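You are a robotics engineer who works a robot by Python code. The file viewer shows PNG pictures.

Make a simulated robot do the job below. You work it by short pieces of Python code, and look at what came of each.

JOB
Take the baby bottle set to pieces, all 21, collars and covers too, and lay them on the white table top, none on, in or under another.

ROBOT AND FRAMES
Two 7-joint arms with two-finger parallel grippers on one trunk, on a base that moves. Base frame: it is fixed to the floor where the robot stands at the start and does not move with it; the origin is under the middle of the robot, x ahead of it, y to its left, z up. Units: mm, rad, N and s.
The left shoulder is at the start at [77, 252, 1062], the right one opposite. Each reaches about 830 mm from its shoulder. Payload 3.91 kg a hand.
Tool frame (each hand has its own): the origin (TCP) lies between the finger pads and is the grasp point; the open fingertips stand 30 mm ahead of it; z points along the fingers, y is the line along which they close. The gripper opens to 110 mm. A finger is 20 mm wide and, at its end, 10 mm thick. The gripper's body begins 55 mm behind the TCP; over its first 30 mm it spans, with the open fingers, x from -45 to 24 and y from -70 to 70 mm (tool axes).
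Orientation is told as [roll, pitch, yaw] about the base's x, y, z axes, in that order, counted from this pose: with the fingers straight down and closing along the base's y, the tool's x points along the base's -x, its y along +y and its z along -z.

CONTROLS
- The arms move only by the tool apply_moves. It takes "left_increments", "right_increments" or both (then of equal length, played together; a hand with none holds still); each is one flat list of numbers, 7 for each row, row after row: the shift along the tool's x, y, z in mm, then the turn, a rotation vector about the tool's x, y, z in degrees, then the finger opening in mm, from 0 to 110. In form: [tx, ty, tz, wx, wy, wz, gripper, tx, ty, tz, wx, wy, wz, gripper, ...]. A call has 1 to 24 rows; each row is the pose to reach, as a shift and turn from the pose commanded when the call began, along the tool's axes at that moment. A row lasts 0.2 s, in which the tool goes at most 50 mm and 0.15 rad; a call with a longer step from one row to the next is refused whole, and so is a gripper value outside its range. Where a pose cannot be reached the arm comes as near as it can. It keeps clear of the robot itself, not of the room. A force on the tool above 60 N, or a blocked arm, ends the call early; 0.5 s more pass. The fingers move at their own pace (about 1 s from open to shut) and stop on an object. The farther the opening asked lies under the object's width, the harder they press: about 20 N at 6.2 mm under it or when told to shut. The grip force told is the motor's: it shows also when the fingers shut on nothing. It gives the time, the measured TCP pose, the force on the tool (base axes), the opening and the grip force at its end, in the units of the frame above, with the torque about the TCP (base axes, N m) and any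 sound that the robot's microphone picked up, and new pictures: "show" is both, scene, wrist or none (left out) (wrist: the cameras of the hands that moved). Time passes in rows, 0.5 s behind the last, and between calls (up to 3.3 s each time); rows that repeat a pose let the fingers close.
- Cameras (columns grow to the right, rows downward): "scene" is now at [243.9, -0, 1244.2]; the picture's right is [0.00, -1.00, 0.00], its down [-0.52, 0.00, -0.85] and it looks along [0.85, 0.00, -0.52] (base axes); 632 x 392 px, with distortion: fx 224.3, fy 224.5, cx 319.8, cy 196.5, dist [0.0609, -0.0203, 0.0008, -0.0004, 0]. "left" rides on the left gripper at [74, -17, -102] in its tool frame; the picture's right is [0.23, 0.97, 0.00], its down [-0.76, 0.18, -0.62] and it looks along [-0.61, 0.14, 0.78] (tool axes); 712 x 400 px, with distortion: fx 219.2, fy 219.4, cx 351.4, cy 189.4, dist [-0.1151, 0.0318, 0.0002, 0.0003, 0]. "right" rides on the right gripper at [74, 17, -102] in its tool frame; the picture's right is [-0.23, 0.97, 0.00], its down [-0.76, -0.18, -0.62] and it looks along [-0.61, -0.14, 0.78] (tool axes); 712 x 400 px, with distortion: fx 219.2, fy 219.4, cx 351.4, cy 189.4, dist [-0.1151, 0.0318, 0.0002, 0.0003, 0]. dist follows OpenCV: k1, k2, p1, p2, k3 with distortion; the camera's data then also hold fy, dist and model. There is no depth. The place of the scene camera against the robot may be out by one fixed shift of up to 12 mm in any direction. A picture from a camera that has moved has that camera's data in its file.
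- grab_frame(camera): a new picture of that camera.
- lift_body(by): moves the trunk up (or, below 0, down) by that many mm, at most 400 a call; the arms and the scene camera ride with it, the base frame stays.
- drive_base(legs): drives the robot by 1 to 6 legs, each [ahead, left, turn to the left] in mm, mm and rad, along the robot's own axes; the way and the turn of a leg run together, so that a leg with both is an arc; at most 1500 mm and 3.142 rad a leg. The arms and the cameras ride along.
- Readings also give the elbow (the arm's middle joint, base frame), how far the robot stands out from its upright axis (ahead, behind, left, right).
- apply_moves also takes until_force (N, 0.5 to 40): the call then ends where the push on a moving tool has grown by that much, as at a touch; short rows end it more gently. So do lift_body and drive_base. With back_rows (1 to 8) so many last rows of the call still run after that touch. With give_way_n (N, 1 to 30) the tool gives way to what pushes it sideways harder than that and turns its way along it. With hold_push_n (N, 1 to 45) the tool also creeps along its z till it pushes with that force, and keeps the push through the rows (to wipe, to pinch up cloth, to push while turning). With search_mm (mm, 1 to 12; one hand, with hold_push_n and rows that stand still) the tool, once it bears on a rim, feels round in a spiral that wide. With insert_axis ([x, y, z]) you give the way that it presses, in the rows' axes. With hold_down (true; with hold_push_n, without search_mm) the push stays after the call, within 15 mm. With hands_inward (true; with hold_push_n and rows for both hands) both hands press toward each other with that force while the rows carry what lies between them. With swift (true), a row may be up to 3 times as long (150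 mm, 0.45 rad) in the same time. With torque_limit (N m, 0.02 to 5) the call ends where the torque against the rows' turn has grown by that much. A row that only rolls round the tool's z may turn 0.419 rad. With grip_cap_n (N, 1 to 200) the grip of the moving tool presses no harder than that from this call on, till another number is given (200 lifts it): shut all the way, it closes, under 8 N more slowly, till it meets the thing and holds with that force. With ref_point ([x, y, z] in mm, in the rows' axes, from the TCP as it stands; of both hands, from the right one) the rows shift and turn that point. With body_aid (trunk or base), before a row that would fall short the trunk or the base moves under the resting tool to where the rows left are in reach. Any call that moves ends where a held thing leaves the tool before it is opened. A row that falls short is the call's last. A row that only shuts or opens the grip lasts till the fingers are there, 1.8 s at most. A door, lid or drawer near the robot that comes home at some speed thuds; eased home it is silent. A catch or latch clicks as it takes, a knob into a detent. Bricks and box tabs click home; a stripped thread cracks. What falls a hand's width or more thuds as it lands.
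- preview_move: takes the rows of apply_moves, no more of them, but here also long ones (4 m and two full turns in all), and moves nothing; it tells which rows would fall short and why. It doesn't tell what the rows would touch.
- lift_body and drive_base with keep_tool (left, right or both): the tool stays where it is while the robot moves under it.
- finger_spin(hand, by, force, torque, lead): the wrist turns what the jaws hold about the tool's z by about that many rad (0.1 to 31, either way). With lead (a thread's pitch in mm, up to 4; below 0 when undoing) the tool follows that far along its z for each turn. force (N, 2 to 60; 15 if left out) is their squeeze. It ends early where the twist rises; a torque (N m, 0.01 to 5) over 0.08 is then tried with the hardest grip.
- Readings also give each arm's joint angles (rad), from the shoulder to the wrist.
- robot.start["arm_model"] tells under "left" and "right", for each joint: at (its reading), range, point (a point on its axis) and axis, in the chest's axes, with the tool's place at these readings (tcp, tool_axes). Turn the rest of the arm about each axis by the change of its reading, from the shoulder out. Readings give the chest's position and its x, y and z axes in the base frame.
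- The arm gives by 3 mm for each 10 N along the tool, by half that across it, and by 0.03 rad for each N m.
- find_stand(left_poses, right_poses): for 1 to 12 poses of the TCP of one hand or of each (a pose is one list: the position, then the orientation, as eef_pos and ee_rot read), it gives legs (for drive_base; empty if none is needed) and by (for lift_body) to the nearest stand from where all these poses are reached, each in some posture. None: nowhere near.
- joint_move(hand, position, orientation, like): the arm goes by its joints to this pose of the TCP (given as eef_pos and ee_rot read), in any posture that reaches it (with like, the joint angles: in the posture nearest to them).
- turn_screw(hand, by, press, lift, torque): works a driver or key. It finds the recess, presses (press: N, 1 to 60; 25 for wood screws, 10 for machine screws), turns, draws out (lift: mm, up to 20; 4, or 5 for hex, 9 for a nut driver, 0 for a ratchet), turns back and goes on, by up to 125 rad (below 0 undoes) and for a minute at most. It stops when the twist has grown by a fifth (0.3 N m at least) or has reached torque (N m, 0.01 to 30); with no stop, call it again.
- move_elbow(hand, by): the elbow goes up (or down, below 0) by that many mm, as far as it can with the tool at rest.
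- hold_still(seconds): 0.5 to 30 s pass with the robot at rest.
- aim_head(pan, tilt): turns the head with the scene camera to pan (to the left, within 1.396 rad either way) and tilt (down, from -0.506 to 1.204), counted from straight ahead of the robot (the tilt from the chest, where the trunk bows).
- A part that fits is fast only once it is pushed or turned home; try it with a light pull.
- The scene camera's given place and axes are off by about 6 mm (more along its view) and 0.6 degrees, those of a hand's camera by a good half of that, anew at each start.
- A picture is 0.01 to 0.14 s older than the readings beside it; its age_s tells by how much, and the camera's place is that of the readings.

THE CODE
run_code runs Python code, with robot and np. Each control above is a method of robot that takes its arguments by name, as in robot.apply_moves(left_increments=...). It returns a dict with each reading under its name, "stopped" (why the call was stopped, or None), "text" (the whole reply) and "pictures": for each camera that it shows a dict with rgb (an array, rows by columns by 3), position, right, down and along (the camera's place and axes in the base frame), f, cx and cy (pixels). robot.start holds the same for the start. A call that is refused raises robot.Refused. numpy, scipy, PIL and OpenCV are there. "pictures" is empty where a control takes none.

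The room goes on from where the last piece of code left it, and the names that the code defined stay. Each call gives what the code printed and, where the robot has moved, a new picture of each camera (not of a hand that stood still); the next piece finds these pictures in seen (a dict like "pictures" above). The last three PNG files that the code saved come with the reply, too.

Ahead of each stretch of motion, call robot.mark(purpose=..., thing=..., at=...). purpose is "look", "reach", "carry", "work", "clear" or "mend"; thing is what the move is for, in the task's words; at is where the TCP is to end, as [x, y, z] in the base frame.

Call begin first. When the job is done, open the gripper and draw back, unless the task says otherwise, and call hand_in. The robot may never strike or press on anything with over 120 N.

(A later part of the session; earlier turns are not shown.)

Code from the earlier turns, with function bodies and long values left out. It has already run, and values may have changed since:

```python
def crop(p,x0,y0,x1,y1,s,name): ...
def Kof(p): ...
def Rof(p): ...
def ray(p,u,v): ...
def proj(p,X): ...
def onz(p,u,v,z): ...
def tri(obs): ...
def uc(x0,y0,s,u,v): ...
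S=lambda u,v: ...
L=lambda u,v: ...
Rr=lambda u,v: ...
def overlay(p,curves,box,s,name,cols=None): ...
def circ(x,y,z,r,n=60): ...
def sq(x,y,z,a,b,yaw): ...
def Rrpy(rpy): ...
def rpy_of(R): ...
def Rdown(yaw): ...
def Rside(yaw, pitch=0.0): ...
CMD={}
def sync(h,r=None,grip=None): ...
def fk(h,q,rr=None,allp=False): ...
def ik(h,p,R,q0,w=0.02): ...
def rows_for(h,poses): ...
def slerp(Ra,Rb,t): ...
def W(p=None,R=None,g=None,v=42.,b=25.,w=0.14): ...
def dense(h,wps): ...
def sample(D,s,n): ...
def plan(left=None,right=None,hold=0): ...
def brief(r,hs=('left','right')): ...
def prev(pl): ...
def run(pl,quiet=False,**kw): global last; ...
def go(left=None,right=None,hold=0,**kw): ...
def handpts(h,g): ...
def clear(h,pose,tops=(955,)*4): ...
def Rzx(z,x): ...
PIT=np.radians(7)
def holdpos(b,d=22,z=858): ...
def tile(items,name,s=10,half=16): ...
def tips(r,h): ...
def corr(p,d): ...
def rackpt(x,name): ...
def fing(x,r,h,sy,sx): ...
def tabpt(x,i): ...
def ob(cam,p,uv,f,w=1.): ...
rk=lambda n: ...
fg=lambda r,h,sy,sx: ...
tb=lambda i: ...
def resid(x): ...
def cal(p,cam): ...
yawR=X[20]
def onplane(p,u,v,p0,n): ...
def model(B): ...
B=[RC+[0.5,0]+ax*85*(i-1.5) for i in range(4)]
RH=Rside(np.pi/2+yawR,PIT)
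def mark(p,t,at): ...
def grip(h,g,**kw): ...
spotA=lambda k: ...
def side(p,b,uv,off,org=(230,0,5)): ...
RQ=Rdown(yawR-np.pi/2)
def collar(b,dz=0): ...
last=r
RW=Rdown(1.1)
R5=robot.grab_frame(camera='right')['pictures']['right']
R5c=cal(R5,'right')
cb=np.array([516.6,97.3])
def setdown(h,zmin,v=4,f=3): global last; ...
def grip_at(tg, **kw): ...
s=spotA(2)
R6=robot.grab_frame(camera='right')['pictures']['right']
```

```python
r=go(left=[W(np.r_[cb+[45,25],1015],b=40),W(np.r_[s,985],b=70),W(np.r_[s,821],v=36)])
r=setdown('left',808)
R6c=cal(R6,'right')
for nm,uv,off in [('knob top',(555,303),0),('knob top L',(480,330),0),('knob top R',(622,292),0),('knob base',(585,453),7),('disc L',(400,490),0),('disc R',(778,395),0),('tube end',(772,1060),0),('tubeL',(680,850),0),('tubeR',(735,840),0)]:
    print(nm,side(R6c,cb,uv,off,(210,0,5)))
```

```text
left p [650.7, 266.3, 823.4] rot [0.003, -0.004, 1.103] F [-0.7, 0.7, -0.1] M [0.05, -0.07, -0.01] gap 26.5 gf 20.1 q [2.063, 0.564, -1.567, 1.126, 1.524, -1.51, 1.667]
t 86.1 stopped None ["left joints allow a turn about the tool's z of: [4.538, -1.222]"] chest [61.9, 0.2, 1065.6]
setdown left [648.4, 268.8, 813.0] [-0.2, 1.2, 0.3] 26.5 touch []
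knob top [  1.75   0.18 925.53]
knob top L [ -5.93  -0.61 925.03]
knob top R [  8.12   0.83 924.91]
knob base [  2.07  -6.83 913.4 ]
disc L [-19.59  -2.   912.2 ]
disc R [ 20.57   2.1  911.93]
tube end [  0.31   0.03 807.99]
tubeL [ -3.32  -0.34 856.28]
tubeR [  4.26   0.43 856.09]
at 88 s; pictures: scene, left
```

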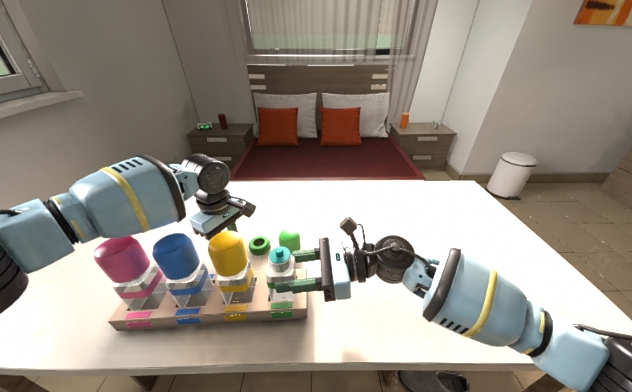

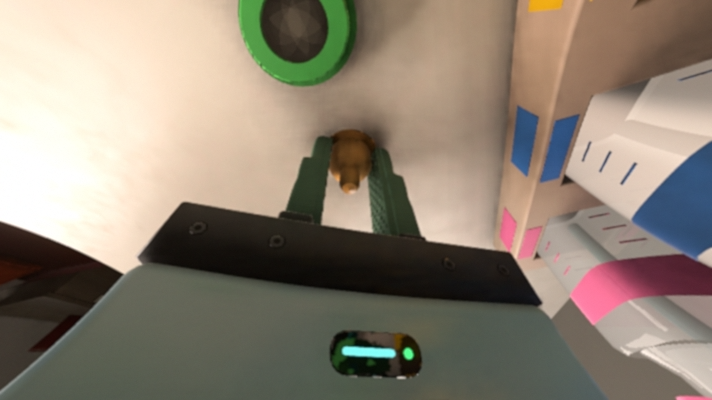

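```python
def Rtilt(head,a):
    # fingers lean by a toward heading 'head' (a<0: away from it); camera on the side opposite to the heading
    u=np.array([np.cos(head),np.sin(head),0]); k=np.array([0,0,1.])
    z=np.sin(a)*u-np.cos(a)*k; x=-np.cos(a)*u-np.sin(a)*k; return np.c_[x,np.cross(z,x),z]
BETA=np.radians(36); HG=yawR+np.radians(20)
RV=Rtilt(HG,-BETA)
def ventgrasp(c):
    corner=np.r_[c+2*np.array([np.cos(HG),np.sin(HG)]),914.0]; return corner-RV@np.array([-10,0,29.5])
cv_=np.array([517.5,97.3]); pg=ventgrasp(cv_)
disc_t=RV.T@(np.r_[cv_,912]-pg); tip_t=RV.T@(np.r_[cv_,808]-pg)
def ventlay(xy,head,h=0):
    R=Rtilt(head,np.radians(80.5)-BETA); return np.r_[xy,781.5+19.3+h]-R@disc_t,R
VS=[(np.array([760,470.]),.08),(np.array([745,535.]),.08),(np.array([715,597.]),.08),(np.array([680,657.]),.08)]
pl_,Rl=ventlay(*VS[0]); print(pg,pl_,pl_+Rl@tip_t)
s=spotA(2)
wp=[W(np.r_[s,880],RW,v=36,b=15),W(np.r_[s+[-15,-30],1010],slerp(RW,RV,.4),b=60),W(pg+[0,0,55],RV,34,b=20),W(pg,v=20,b=0),W(pg+[0,0,118],v=25,b=10),W([660,300,1060],slerp(RV,Rl,.6),b=100),W(pl_+[0,0,70],Rl,b=30),W(pl_)]
pl=plan(left=wp); prev(pl)
def armclear(h,q,tops):
    _,_,pts=fk(h,q,allp=True); e,w=pts[3],pts[5]; d=1e9
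    for t in np.linspace(0,1,12):
        x=e*(1-t)+w*t
        for b,tp in zip(B,tops):
            d=min(d,np.hypot(max(np.linalg.norm(x[:2]-b)-28,0),max(x[2]-tp,0)))
    return round(d)
q=np.array(last['left_joint angles']); tops=(800,957,957,957)
print('now',armclear('left',q,tops),fk('left',q,allp=True)[2][3],'first cover',armclear('left',[2.086,0.187,-1.691,0.883,1.616,-1.438,0.799],tops))
for a in pl['left'][::2]:
    q,e=ik('left',a[0],a[1],q); tip=a[0]+a[1]@tip_t
    print(a[0],'tip',tip,q,round(e,1),clear('left',a,tops),armclear('left',q,tops))
```

```text
[527.63 102.2  943.74] [730.64 467.65 817.13] [862.25 478.2  783.64]
31 rows: every row is in reach
now 58 [ 374.54  405.02 1027.08] first cover 55
[646.44 267.74 830.52] tip [678.51 330.73 714.09] [ 2.07  0.58 -1.56  1.16  1.53 -1.53  1.68] 0.0 (43, 21) 71
[643.71 262.28 903.64] tip [674.62 320.   784.2 ] [ 2.18  0.57 -1.51  1.13  1.61 -1.67  1.62] 0.0 (43, 93) 119
[631.57 240.2  980.85] tip [655.7  279.15 852.57] [ 2.27  0.48 -1.44  0.97  1.76 -1.87  1.44] 0.0 (85, 169) 157
[ 591.35  185.39 1005.65] tip [602.66 203.11 871.07] [ 2.26  0.43 -1.36  1.01  1.93 -1.98  1.42] 0.0 (36, 193) 157
[ 541.74  120.63 1000.27] tip [536.81 120.3  864.15] [ 2.19  0.38 -1.31  1.14  2.09 -1.98  1.47] 0.0 (20, 189) 137
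[527.63 102.2  964.03] tip [517.5   97.3  828.29] [ 2.12  0.38 -1.32  1.2   2.1  -1.93  1.45] 0.0 (19, 154) 113
[527.63 102.2  967.05] tip [517.5   97.3  831.31] [ 2.12  0.38 -1.31  1.2   2.1  -1.93  1.45] 0.0 (20, 157) 115
[ 527.63  102.2  1015.72] tip [517.5   97.3  879.97] [ 2.2   0.35 -1.29  1.15  2.15 -2.    1.49] 0.0 (41, 206) 140
[ 533.41  110.84 1061.67] tip [528.1  107.32 925.61] [ 2.37  0.34 -1.44  1.07  2.28 -2.01  1.41] 0.0 (77, 251) 189
[ 575.02  173.02 1061.12] tip [604.53 178.24 928.25] [ 2.43  0.42 -1.5   1.06  2.05 -1.98  1.15] 0.0 (77, 248) 208
[ 616.54  235.37 1059.69] tip [679.27 246.81 939.33] [ 2.47  0.52 -1.54  1.09  1.83 -1.86  0.93] 0.0 (99, 247) 219
[ 655.93  300.97 1040.51] tip [747.65 315.61 940.88] [ 2.45  0.65 -1.58  1.17  1.64 -1.64  0.76] 0.0 (136, 227) 215
[686.1  362.01 995.94] tip [797.54 376.88 919.04] [ 2.37  0.8  -1.6   1.27  1.47 -1.38  0.66] 0.0 (99, 183) 188
[709.17 416.68 939.69] tip [832.95 430.01 884.44] [ 2.26  0.91 -1.63  1.3   1.34 -1.08  0.58] 0.0 (55, 129) 146
[729.47 464.87 878.16] tip [860.75 475.6  843.45] [ 2.11  0.95 -1.65  1.22  1.24 -0.76  0.52] 0.0 (68, 70) 113
[730.64 467.65 817.13] tip [862.25 478.2  783.64] [ 2.01  0.93 -1.67  1.17  1.19 -0.63  0.55] 0.0 (41, 9) 93
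at 88 s; pictures: scene
```

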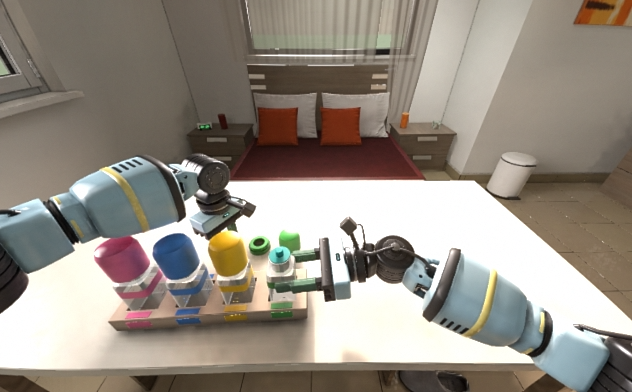

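```python
CMD['left']['p'][:2]=s+[0.5,0]
mark("clear","green bottle's teat",np.r_[s,880])
r=grip('left',44,quiet=True)
mark("reach","green bottle's vent",pg)
r=go(left=[W(np.r_[s,880],RW,v=36,b=15),W(np.r_[s+[-15,-30],1012],slerp(RW,RV,.4),b=60),W(pg+[0,0,62],RV,32,b=25),W(pg+[0,0,22],v=20)])
R7=robot.grab_frame(camera='right')['pictures']['right']; L7=robot.grab_frame(camera='left')['pictures']['left']
def vent(c): return [circ(*c,913,19.5),circ(*c,913,7),circ(*c,925.5,7)]
overlay(cal(R7,'right'),vent(cv_)+tips(last,'left'),(210,0,450,220),4,'a.png')
overlay(cal(L7,'left'),vent(cv_)+tips(last,'left'),(280,90,430,230),7,'b.png'); print(pg+[0,0,22])
```

```text
left p [528.6, 101.3, 964.8] rot [-0.002, 0.623, 0.454] F [0.5, -0.6, 0.6] M [-0.01, 0.01, -0.02] gap 32.5 gf 0.2 q [2.208, 0.389, -1.485, 1.196, 2.206, -1.852, 1.393]
t 91.0 stopped None ["left joints allow a turn about the tool's z of: [4.363, -1.92]"] chest [61.8, 0.2, 1066.1]
[527.63 102.2  965.74]
at 91 s; pictures: scene, left, a.png, b.png
```

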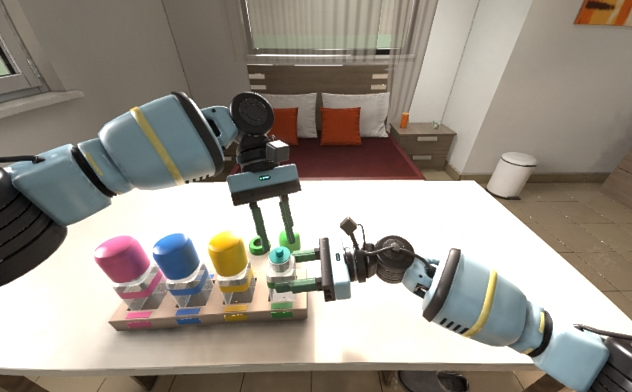

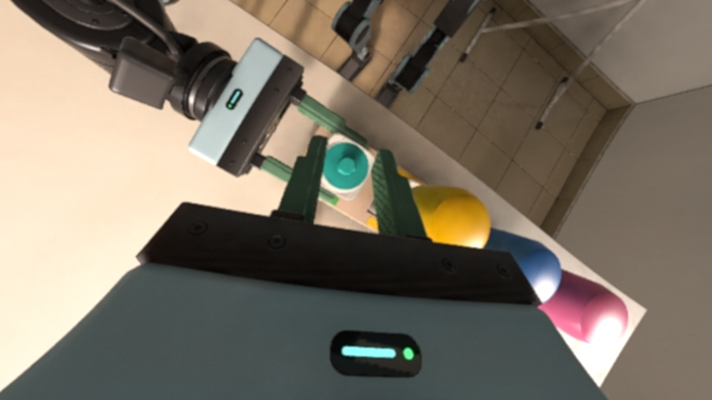

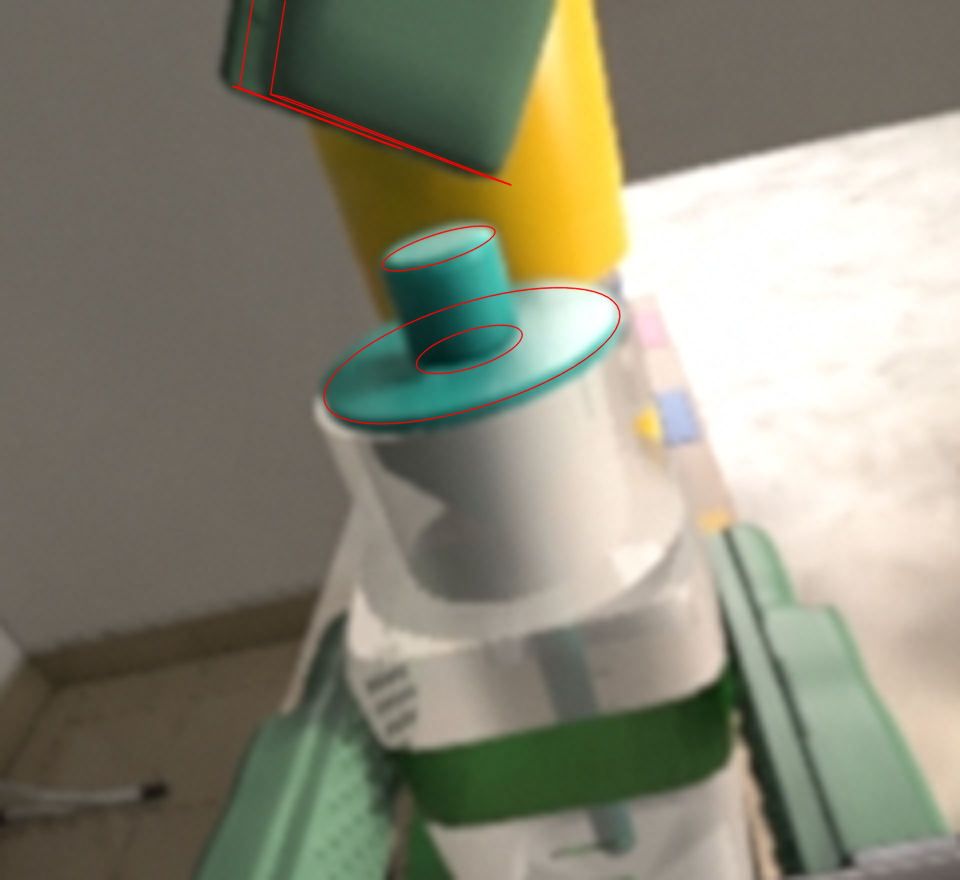

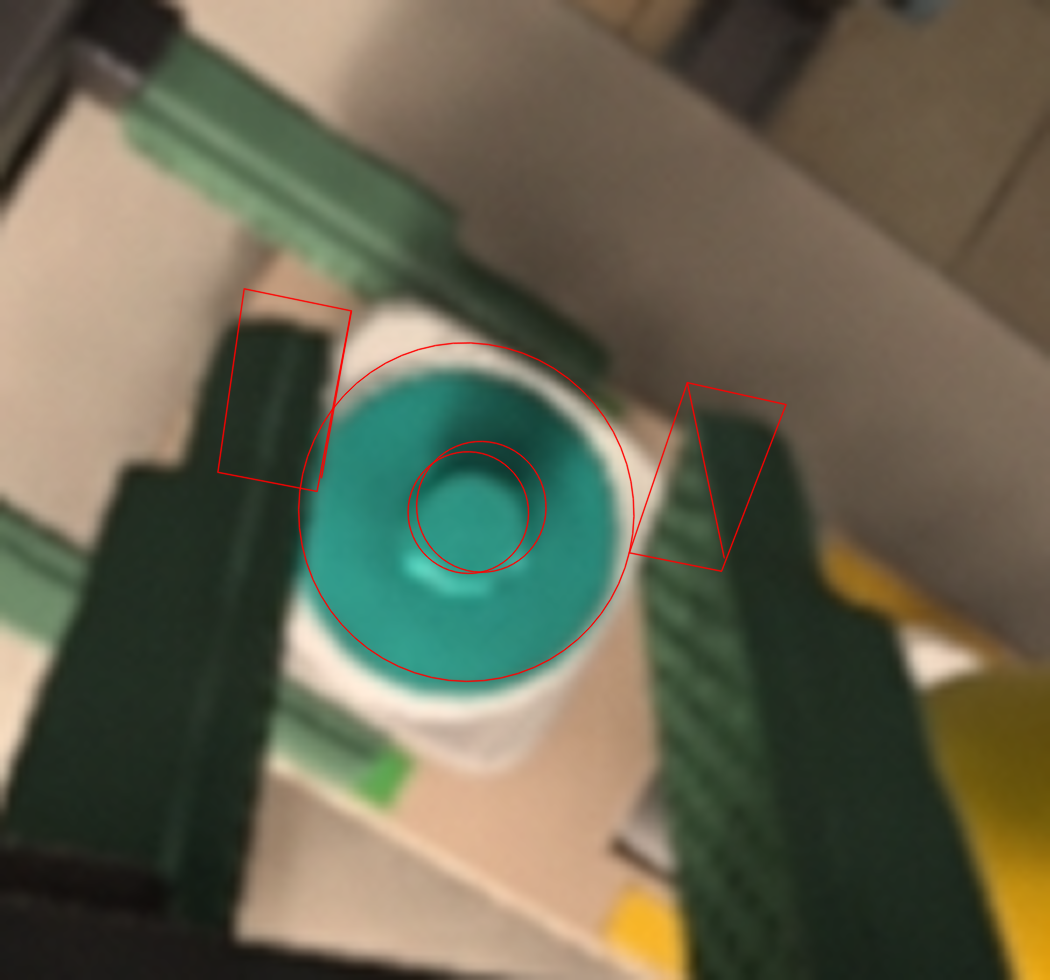

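```python
def rel_to(h,p): return CMD[h]['p']+np.array(p)-np.array(last[h+'_eef_pos'])
tgt=pg+[0.7,0,0.5]
r=go(left=[W(rel_to('left',tgt),RV,26,v=8)])
r=grip('left',0)
R8=robot.grab_frame(camera='right')['pictures']['right']; crop(R8,210,0,450,220,4,'a.png')
```

```text
left p [527.3, 103.5, 943.8] rot [0.0, 0.626, 0.453] F [-0.2, -0.3, 0.8] M [0.03, 0.01, -0.01] gap 26.4 gf 0.1 q [2.175, 0.4, -1.491, 1.211, 2.182, -1.827, 1.379]
t 92.2 stopped None ["left joints allow a turn about the tool's z of: [4.363, -1.92]"] chest [61.8, 0.2, 1066.1]
left p [527.3, 103.6, 943.7] rot [0.0, 0.625, 0.455] F [0.2, 0.3, -0.7] M [-0.01, -0.02, 0.03] gap 12.8 gf 19.9 q [2.173, 0.4, -1.491, 1.211, 2.182, -1.827, 1.379]
t 92.7 stopped None ["left joints allow a turn about the tool's z of: [4.363, -1.92]"] chest [61.8, 0.2, 1066.1]
at 93 s; pictures: scene, left, a.png
```

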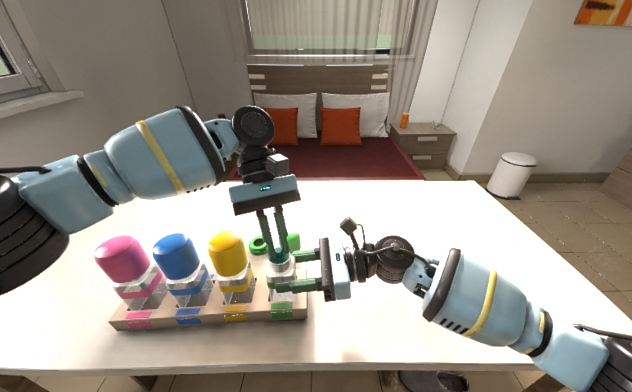

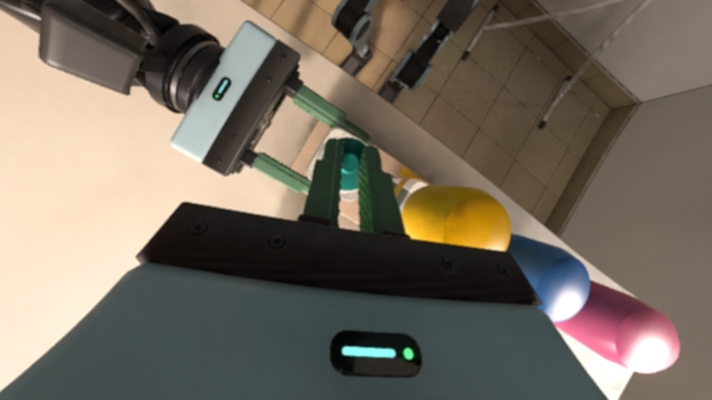

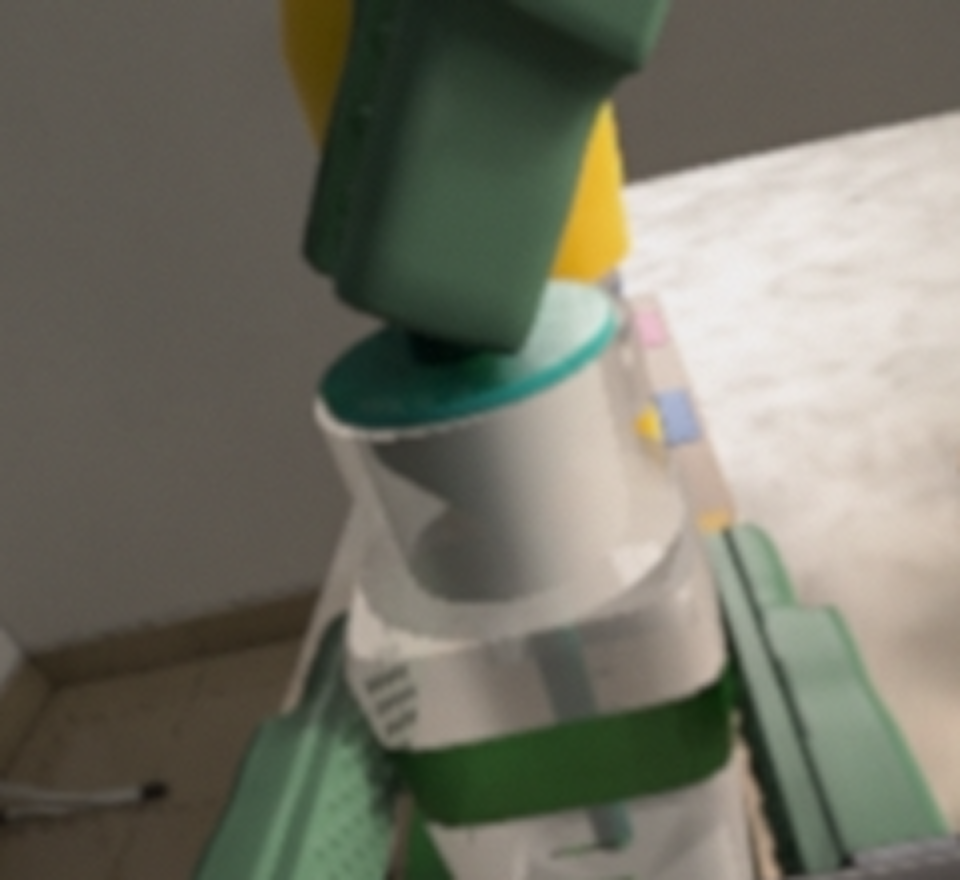

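```python
pgm=np.array(last['left_eef_pos']); Rgm=Rrpy(last['left_ee_rot'])
pl_,Rl=ventlay(*VS[0])
mark("carry","green bottle's vent",pl_)
r=go(left=[W(CMD['left']['p']+[0,0,124],v=24)])
R9=robot.grab_frame(camera='right')['pictures']['right']; crop(R9,210,0,450,220,3,'a.png')
S9=robot.grab_frame(camera='scene')['pictures']['scene']
p=np.array(last['left_eef_pos']);R=Rrpy(last['left_ee_rot'])
overlay(cal(S9,'scene'),[np.array([p+R@disc_t,p+R@tip_t])],(200,130,360,300),5,'b.png')
BS=[(np.array([675,-10.]),80),(np.array([675,-110.]),72),(np.array([660,-210.]),64),(np.array([635,-308.]),56)]
def botpose(xy,head,z):
    h=np.radians(head); return np.r_[xy-21*np.array([np.cos(h),np.sin(h)]),z],Rside(h,PIT)
pb,Rb=botpose(*BS[0],870); p0=CMD['right']['p']
pl=plan(right=[W(p0+[0,0,48],v=16,b=10),W(np.r_[p0[:2]+[45,-70],918],slerp(RH,Rb,.4),b=40),W(pb+[0,0,35],Rb,b=25),W(pb,v=20)]); prev(pl)
q=np.array(last['right_joint angles'])
for a in pl['right']: q,e=ik('right',a[0],a[1],q); print(a[0],q,fk('right',q,allp=True)[2][3])
```

```text
left p [526.0, 102.3, 1069.4] rot [0.0, 0.623, 0.455] F [0.5, -0.1, -0.4] M [-0.01, 0.03, 0.04] gap 12.8 gf 20.2 q [2.386, 0.333, -1.443, 1.063, 2.327, -2.014, 1.454]
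t 94.6 stopped None ["left joints allow a turn about the tool's z of: [4.363, -1.92]"] chest [60.7, 1.0, 1062.7]
10 rows: every row is in reach
[520.07  77.92 875.85] [ 1.6   0.41 -1.25  1.52 -0.76  0.68 -1.33] [ 354.12 -356.73  897.1 ]
[520.07  77.92 891.54] [ 1.63  0.42 -1.25  1.54 -0.76  0.67 -1.3 ] [ 357.89 -359.37  905.96]
[520.1   77.87 907.34] [ 1.67  0.42 -1.25  1.56 -0.76  0.66 -1.26] [ 361.56 -361.7   915.1 ]
[535.9  53.3 916.7] [ 1.68  0.47 -1.23  1.56 -0.74  0.67 -1.25] [ 357.82 -377.55  921.27]
[560.55  20.44 917.03] [ 1.67  0.52 -1.2   1.53 -0.72  0.7  -1.27] [ 351.06 -393.09  922.92]
[594.43  -2.43 914.37] [ 1.67  0.52 -1.16  1.43 -0.7   0.74 -1.31] [ 351.53 -393.18  924.02]
[632.8  -16.68 909.72] [ 1.68  0.48 -1.14  1.28 -0.69  0.78 -1.35] [ 358.31 -380.8   925.56]
[666.4  -28.88 900.5 ] [ 1.69  0.43 -1.12  1.13 -0.68  0.82 -1.41] [ 365.33 -364.91  926.03]
[671.35 -30.68 879.81] [ 1.66  0.4  -1.1   1.07 -0.67  0.84 -1.46] [ 364.25 -357.21  917.16]
[671.35 -30.68 870.  ] [ 1.65  0.4  -1.1   1.05 -0.67  0.85 -1.48] [ 363.15 -354.38  912.69]
at 95 s; pictures: scene, left, a.png, b.png
```

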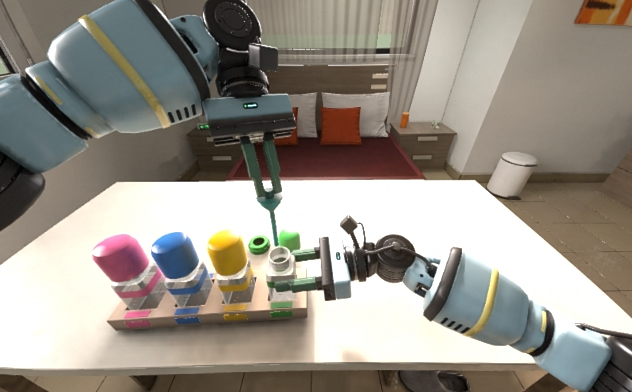

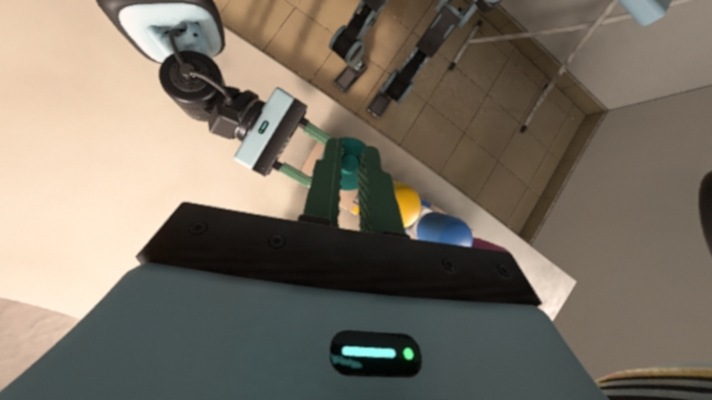

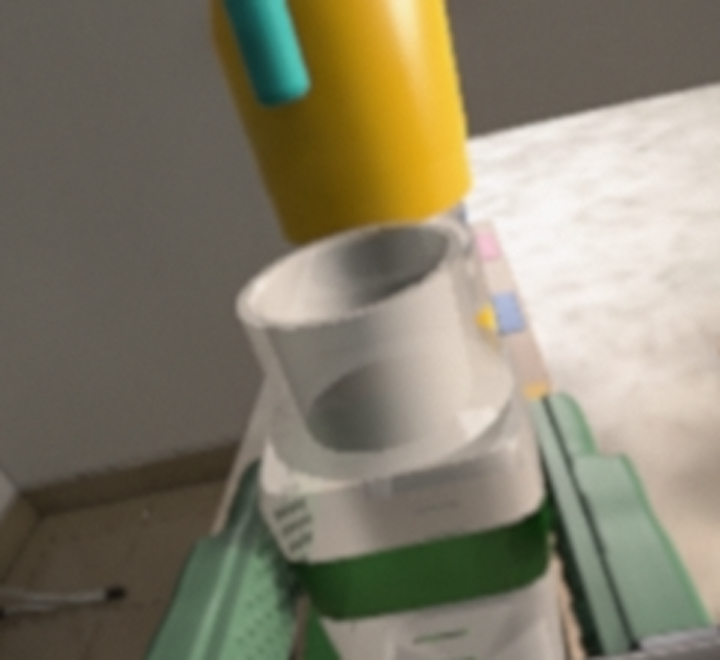

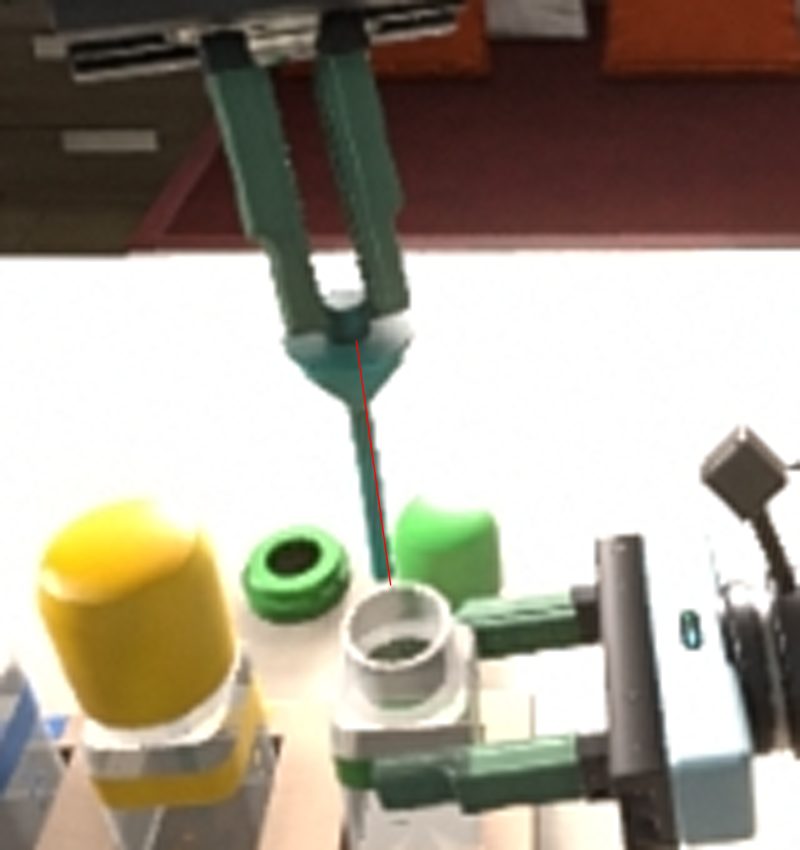

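```python
pv,Rl=ventlay(*VS[0],h=8)
p0=CMD['right']['p'].copy()
pl=plan(left=[W([660,300,1055],slerp(RV,Rl,.6),b=100),W(pv+[0,0,65],Rl,b=30),W(pv,v=25)])
n=len(pl['left']); c=CMD['right']
pl['right']=[(p0+[0,0,20*max(0,(i-(n-5))/4)],c['R'],0) for i in range(n)]
r=run(pl)
```

```text
left p [731.6, 468.9, 822.3] rot [0.005, -0.78, 0.075] F [0.3, -0.3, 0.7] M [-0.02, 0.01, 0.02] gap 12.8 gf 19.9 q [2.096, 0.92, -1.81, 1.169, 1.241, -0.593, 0.578]
right p [519.8, 77.5, 888.9] rot [-0.014, 1.451, -1.487] F [-0.4, 0.5, 0.5] M [-0.03, 0.03, 0.03] gap 51.2 gf 20.3 q [1.623, 0.415, -1.251, 1.539, -0.764, 0.665, -1.297]
t 98.2 stopped None ["left joints allow a turn about the tool's z of: [3.665, -2.443]", "right joints allow a turn about the tool's z of: [5.585, -1.92]"] chest [61.6, -0.3, 1064.7]
at 98 s; pictures: scene, right, left
```

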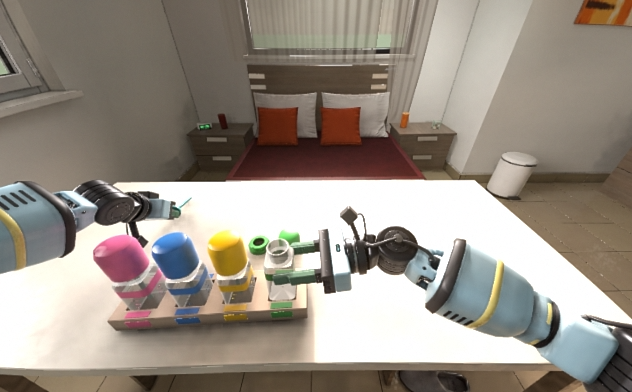

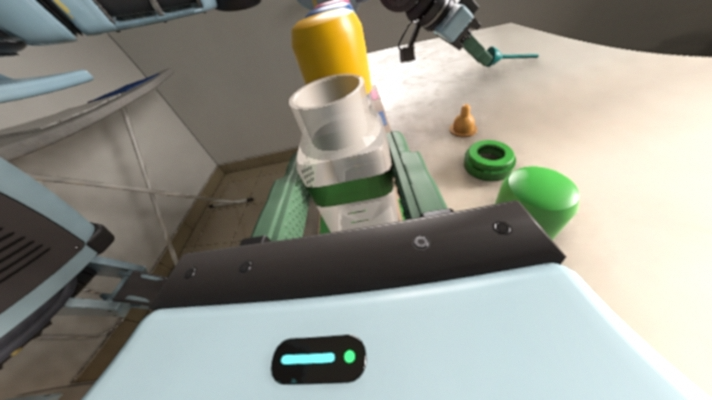

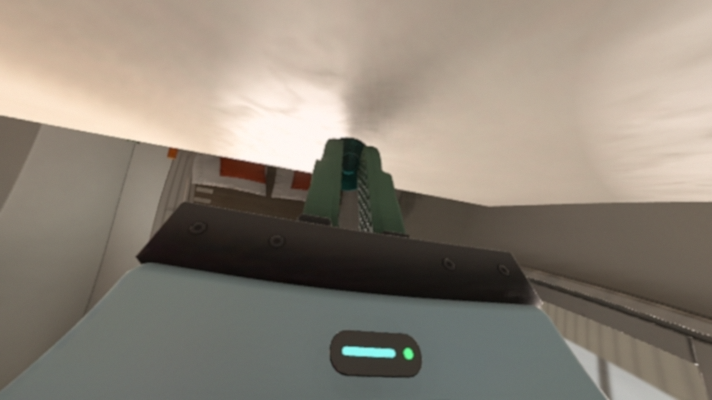

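```python
p=np.array(last['left_eef_pos']);R=Rrpy(last['left_ee_rot']); print(p+R@disc_t,p+R@tip_t)
overlay(cal(seen['right'],'right'),[np.array([p+R@disc_t,p+R@tip_t])],(450,20,560,90),10,'a.png')
r=setdown('left',CMD['left']['p'][2]-16,v=3,f=2.5)
p=np.array(last['left_eef_pos']);R=Rrpy(last['left_ee_rot']); print(p+R@disc_t,p+R@tip_t)
Ra=robot.grab_frame(camera='right')['pictures']['right']
overlay(cal(Ra,'right'),[np.array([p+R@disc_t,p+R@tip_t])],(450,20,560,90),10,'b.png')
```

```text
[761.01 471.27 806.06] [863.32 479.38 789.24]
setdown left [732.0, 467.9, 816.0] [-0.2, -1.0, 0.4] 12.8 touch []
[761.41 470.27 799.76] [863.72 478.38 782.94]
at 100 s; pictures: scene, left, a.png, b.png
```

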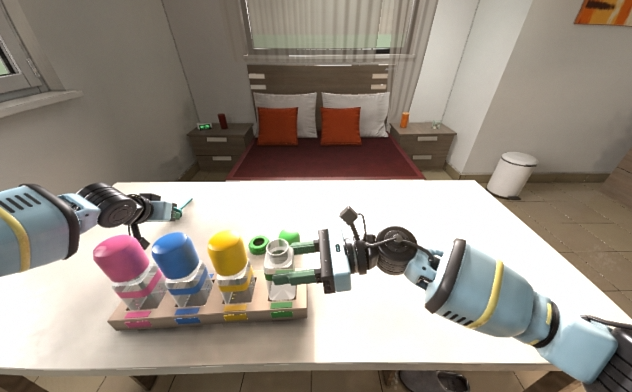

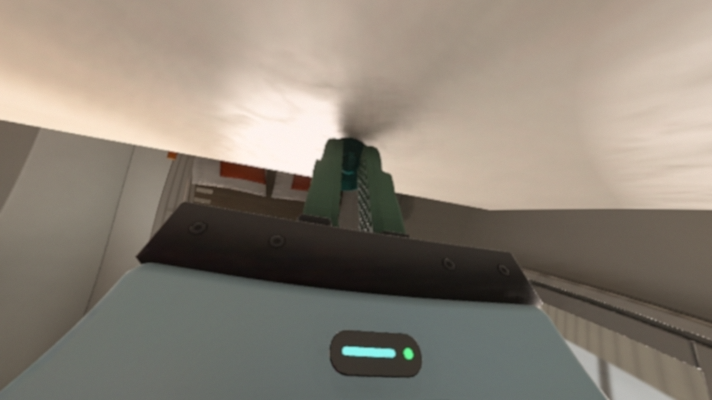

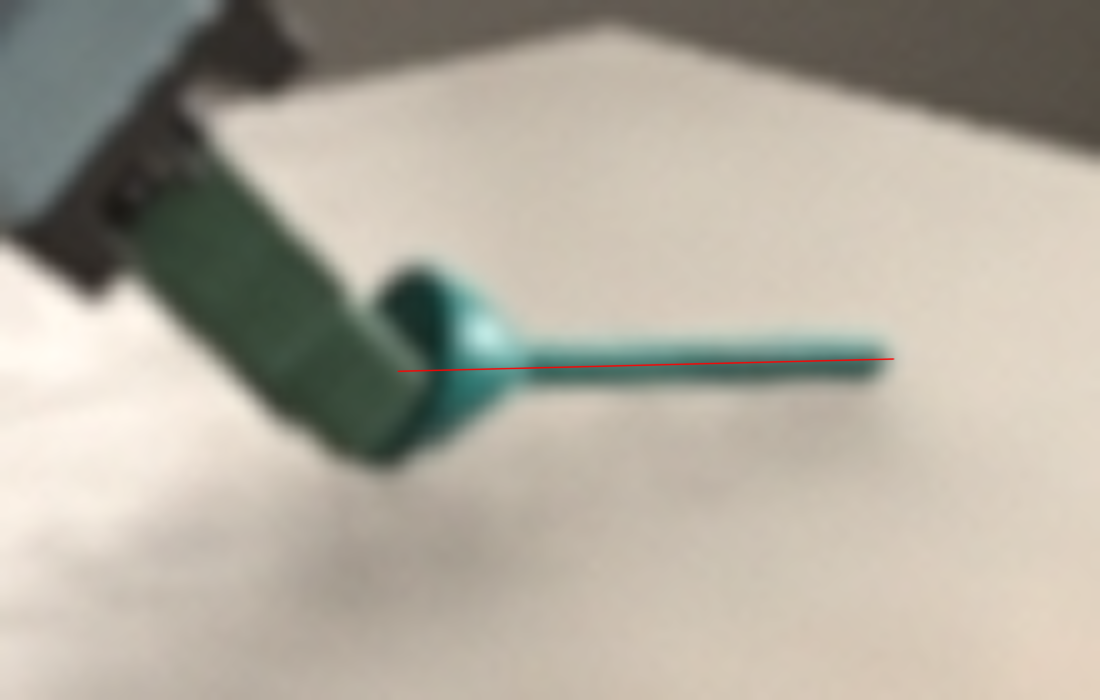

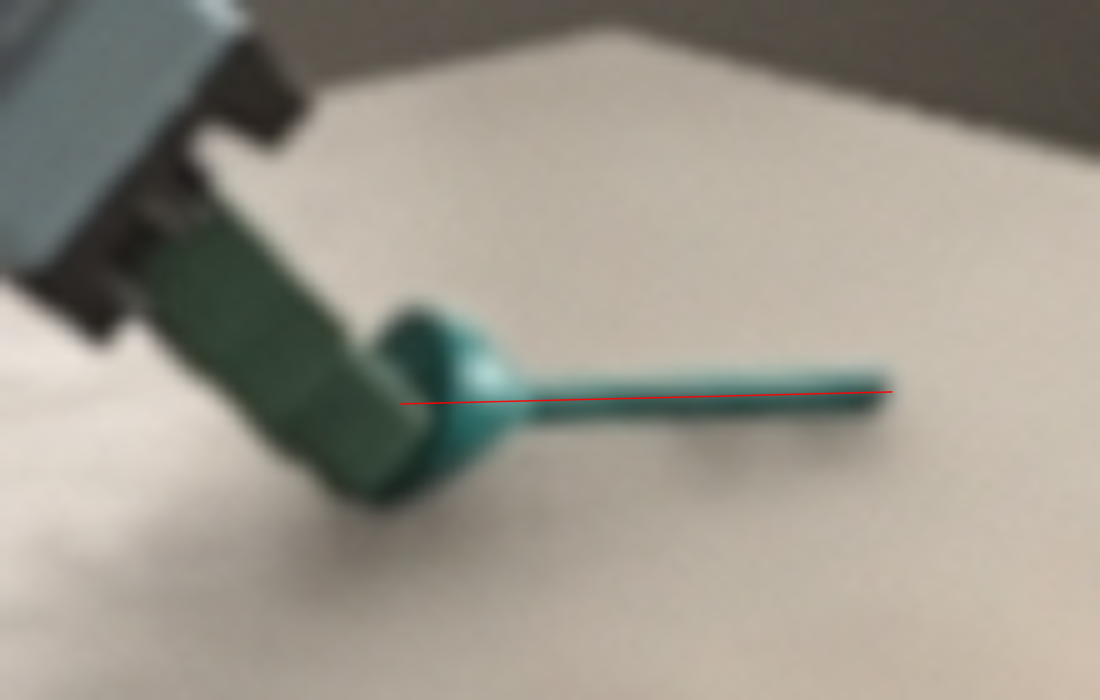

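```python
mark("clear","green bottle's vent",CMD['left']['p']+[-25,0,40])
r=grip('left',36,quiet=True)
c=CMD['left']; tops=(800,957,957,957)
pb,Rb=botpose(*BS[0],866); p0=CMD['right']['p'].copy()
pl=plan(left=[W(c['p']+[-22,-2,30],v=25,b=12),W([665,400,1000],slerp(c['R'],RQ,.4),60,b=80),W(np.r_[B[1]+[15,25],1040],RQ,68,b=30),W(np.r_[B[1],1003],v=25)],
        right=[W(np.r_[p0[:2],922],v=16,b=10),W(np.r_[p0[:2]+[45,-70],922],slerp(RH,Rb,.4),b=40),W(pb+[0,0,40],Rb,b=25),W(pb,v=20)])
prev(pl); q=np.array(last['left_joint angles']); cl=[]
for a in pl['left']: q,e=ik('left',a[0],a[1],q); cl.append((*clear('left',a,tops),armclear('left',q,tops)))
print(np.array(cl).min(0))
if np.array(cl).min(0)[0]>12 and np.array(cl).min(0)[2]>65:
    mark("carry","green bottle",pb+[0,0,-8])
    r=run(pl); r=setdown('right',848,v=4,f=3)
```

```text
17 rows: every row is in reach
[17 17 95]
left p [509.5, 181.5, 1003.9] rot [-0.001, 0.007, -1.468] F [0.4, 0.4, 1.2] M [0.01, 0.01, 0.0] gap 67.6 gf 0.0 q [2.539, 0.665, -1.689, 1.735, 1.897, -1.655, -0.403]
right p [669.3, -30.8, 866.5] rot [-0.025, 1.449, -1.774] F [-0.4, -0.3, -0.4] M [-0.02, 0.03, 0.02] gap 51.2 gf 19.3 q [1.623, 0.387, -1.073, 1.049, -0.702, 0.859, -1.477]
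t 104.5 stopped None ["left joints allow a turn about the tool's z of: [2.618, -3.491]", "right joints allow a turn about the tool's z of: [5.236, -1.571]"] chest [61.5, 0.5, 1064.9]
setdown right [669.0, -30.6, 854.9] [-0.2, 0.0, -0.9] 51.2 touch []
at 106 s; pictures: scene, right, left
```

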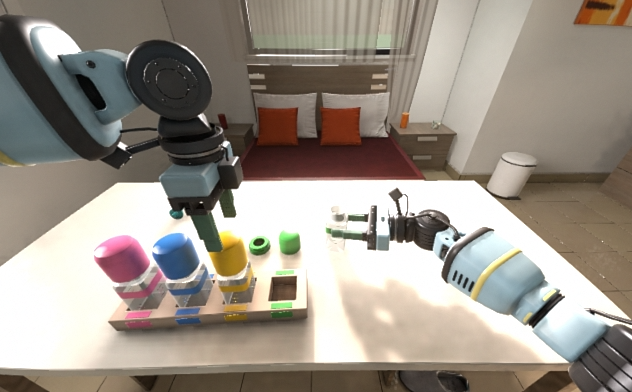

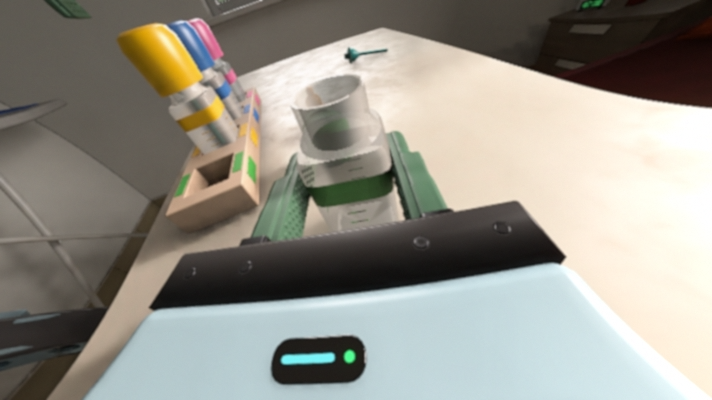

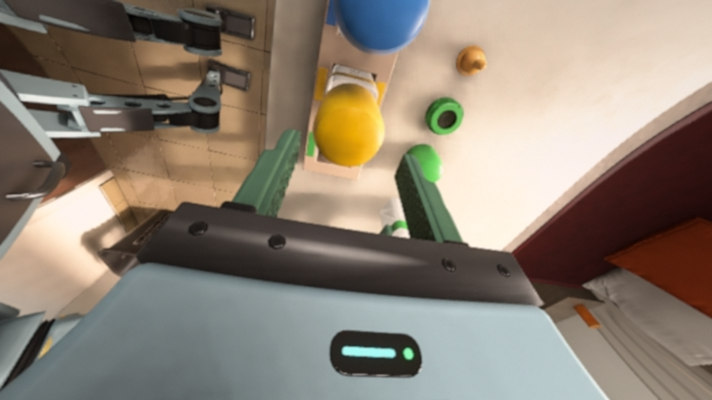

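```python
La=seen['left']
overlay(cal(La,'left'),model(B)[2:6]+model(B)[-2:]+tips(last,'left'),(270,0,440,190),6,'a.png')
def right_to_next(k,i):
    c=CMD['right']; zb=c['R'][:,2].copy(); zb[2]=0; zb/=np.linalg.norm(zb)
    back=c['p']-62*zb+[0,0,12]
    lane=holdpos(B[0],115,880)
    return [W(back,v=30,b=15),W(np.r_[(back[:2]*.35+lane[:2]*.65)+[0,-18],884],slerp(c['R'],RH,.7),b=50),W(holdpos(B[0],60,880),RH,72,b=40),W(holdpos(B[i],78,872),v=36)]
mark("clear","green bottle",CMD['right']['p']+[-11,-61,12])
r=grip('right',74,quiet=True)
pl=plan(right=right_to_next(0,1))
def dist_to(h,pl,obst):
    # least distance of the hand's points to upright cylinders (x,y,r,top)
    out=[]
    for x,y,rr,t in obst:
        d=1e9
        for p,R,g in pl[h]:
            Xp=p+handpts(h,g)@R.T; d=min(d,np.hypot(np.maximum(np.linalg.norm(Xp[:,:2]-[x,y],axis=1)-rr,0),np.maximum(Xp[:,2]-t,0)).min())
        out.append(round(d))
    return out
print(dist_to('right',pl,[(*BS[0][0],30,900),(*spotA(0),28,830)])); prev(pl)
mark("reach","yellow bottle",holdpos(B[1],20,868))
r=run(pl)
Rb_=robot.grab_frame(camera='right')['pictures']['right']
overlay(cal(Rb_,'right'),model(B)[2:4]+[sq(*B[1],886,25,25,yawR)]+model(B)[-2:]+tips(last,'right'),(240,0,460,220),4,'b.png')
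```

```text
[7, 64]
10 rows: every row is in reach
right p [514.7, 102.8, 874.4] rot [-0.015, 1.451, -1.49] F [-0.6, 0.4, -0.3] M [0.03, 0.0, -0.02] gap 72.4 gf 0.1 q [1.573, 0.342, -1.229, 1.501, -0.845, 0.653, -1.281]
t 109.1 stopped None ["right joints allow a turn about the tool's z of: [5.585, -1.92]"] chest [61.5, 0.7, 1064.9]
at 109 s; pictures: scene, right, a.png, b.png
```

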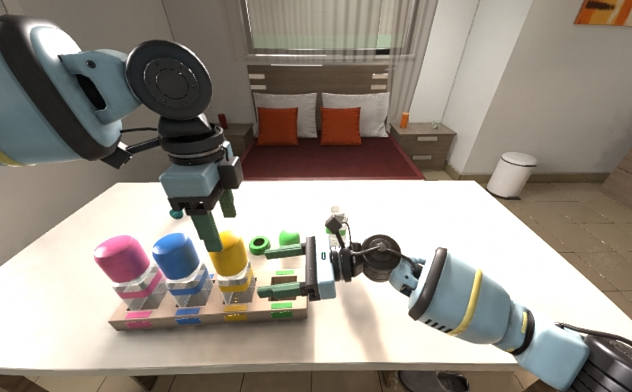

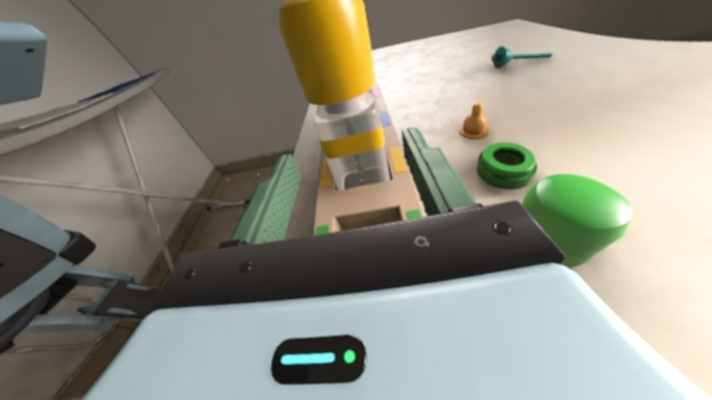

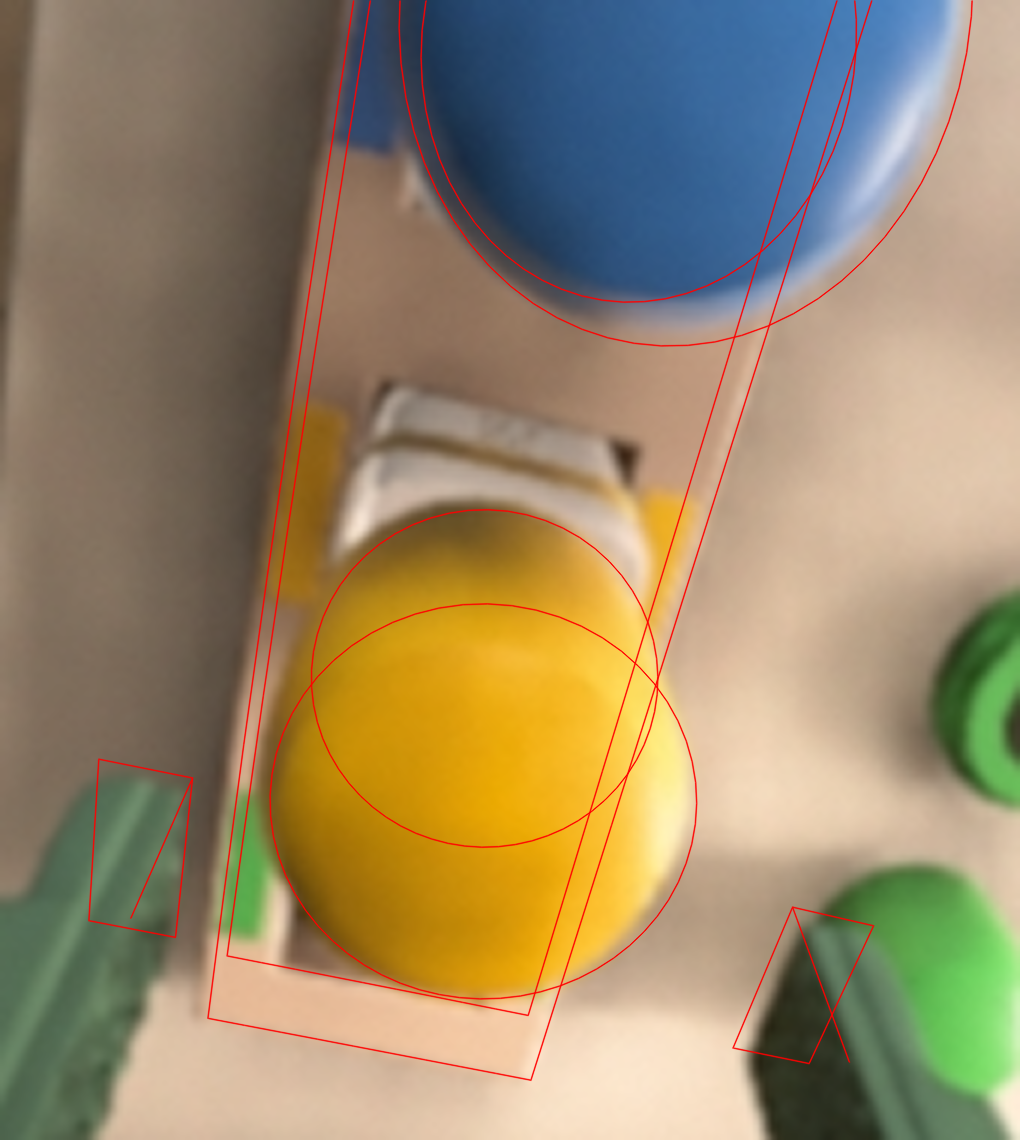

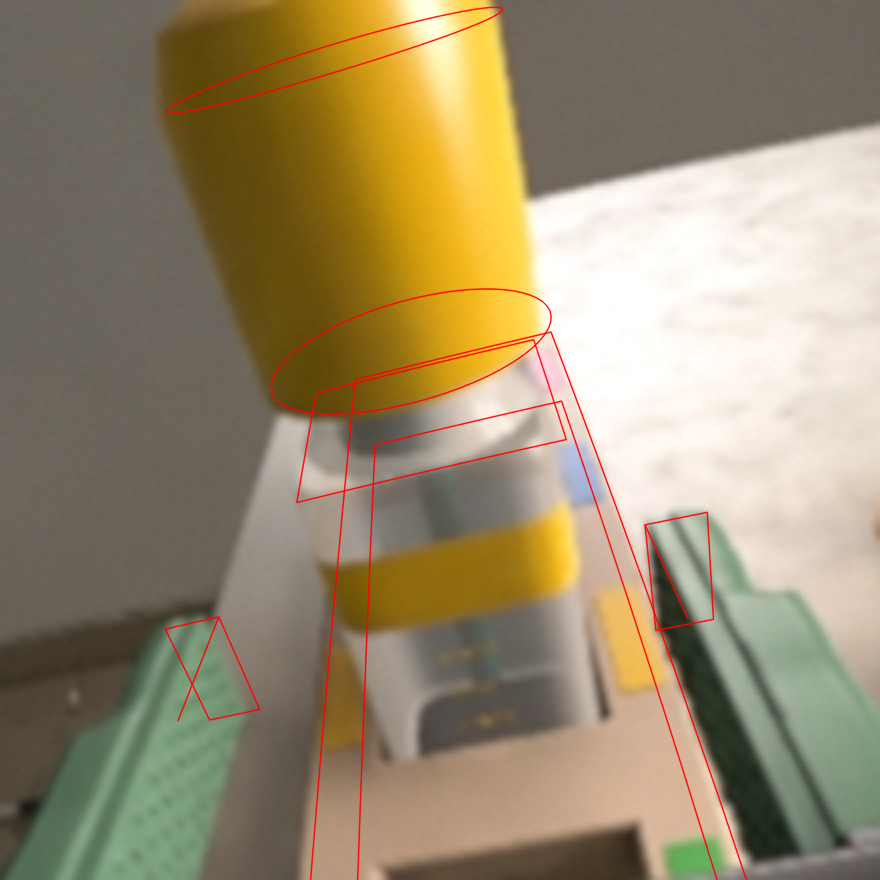

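```python
B=[b+[-1.1,0] for b in B]
def okf(r,hs=('left','right'),lim=5): return (not r['stopped']) and all(np.linalg.norm(r[h+'_force'])<lim for h in hs)
def take_cover(i,name):
    mark("reach",name+" bottle and its cover",np.r_[B[i],943])
    r=go(left=[W(rel_to('left',np.r_[B[i],943.5]),RQ,68,v=20)],right=[W(rel_to('right',holdpos(B[i],21,867.5)),RH,70,v=22)])
    assert okf(r)
    r=grip_at({'left':(np.r_[B[i],943],RQ,0),'right':(holdpos(B[i],21,867.5),RH,0)})
    assert okf(r,lim=9) and 52<r['left_finger_gap']<58 and 49<r['right_finger_gap']<54
    mark("work",name+" cover",np.r_[B[i],962])
    r=go(left=[W(CMD['left']['p']+[0,0,19],v=5)]); brief(r,['right'])
    return r
r=take_cover(1,'yellow')
```

```text
left p [508.8, 181.7, 942.0] rot [-0.001, 0.007, -1.468] F [-0.2, -0.2, -0.3] M [-0.01, 0.02, 0.01] gap 67.6 gf 0.0 q [2.433, 0.691, -1.721, 1.806, 1.796, -1.562, -0.37]
right p [511.4, 163.0, 864.7] rot [-0.023, 1.452, -1.496] F [-0.4, 0.1, -0.3] M [0.01, -0.02, 0.0] gap 70.2 gf 0.0 q [1.592, 0.188, -1.278, 1.377, -0.852, 0.6, -1.299]
t 110.6 stopped None ["left joints allow a turn about the tool's z of: [2.618, -3.491]", "right joints allow a turn about the tool's z of: [5.585, -1.92]"] chest [61.5, 0.5, 1064.9]
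left p [507.8, 183.6, 942.1] rot [0.001, 0.007, -1.465] F [1.1, 0.3, 0.1] M [0.04, -0.05, 0.01] gap 55.3 gf 20.0 q [2.445, 0.693, -1.738, 1.81, 1.801, -1.55, -0.372]
right p [509.4, 160.3, 868.9] rot [-0.007, 1.452, -1.478] F [-1.1, -0.7, 0.1] M [0.01, -0.05, 0.0] gap 51.4 gf 19.9 q [1.593, 0.195, -1.278, 1.386, -0.853, 0.6, -1.295]
t 111.8 stopped None ["left joints allow a turn about the tool's z of: [2.618, -3.491]", "right joints allow a turn about the tool's z of: [5.585, -1.92]"] chest [61.0, -0.5, 1066.8]
left p [508.8, 183.0, 962.8] rot [0.0, 0.007, -1.467] F [0.4, -0.4, -0.3] M [0.0, 0.0, 0.0] gap 55.3 gf 19.7 q [2.47, 0.688, -1.712, 1.792, 1.831, -1.588, -0.38]
t 113.1 stopped None ["left joints allow a turn about the tool's z of: [2.618, -3.491]", 'heard: pop'] chest [61.0, -0.5, 1066.8]
right p [509.7, 160.2, 868.9] rot [-0.012, 1.453, -1.484] F [-0.5, -0.3, -0.4] M [-0.03, -0.05, -0.02] gap 51.4 gf 19.5 q [1.593, 0.195, -1.278, 1.386, -0.853, 0.6, -1.293]
t 113.1 stopped None ["left joints allow a turn about the tool's z of: [2.618, -3.491]", 'heard: pop'] chest [61.0, -0.5, 1066.8]
at 113 s; pictures: scene, right, left
```

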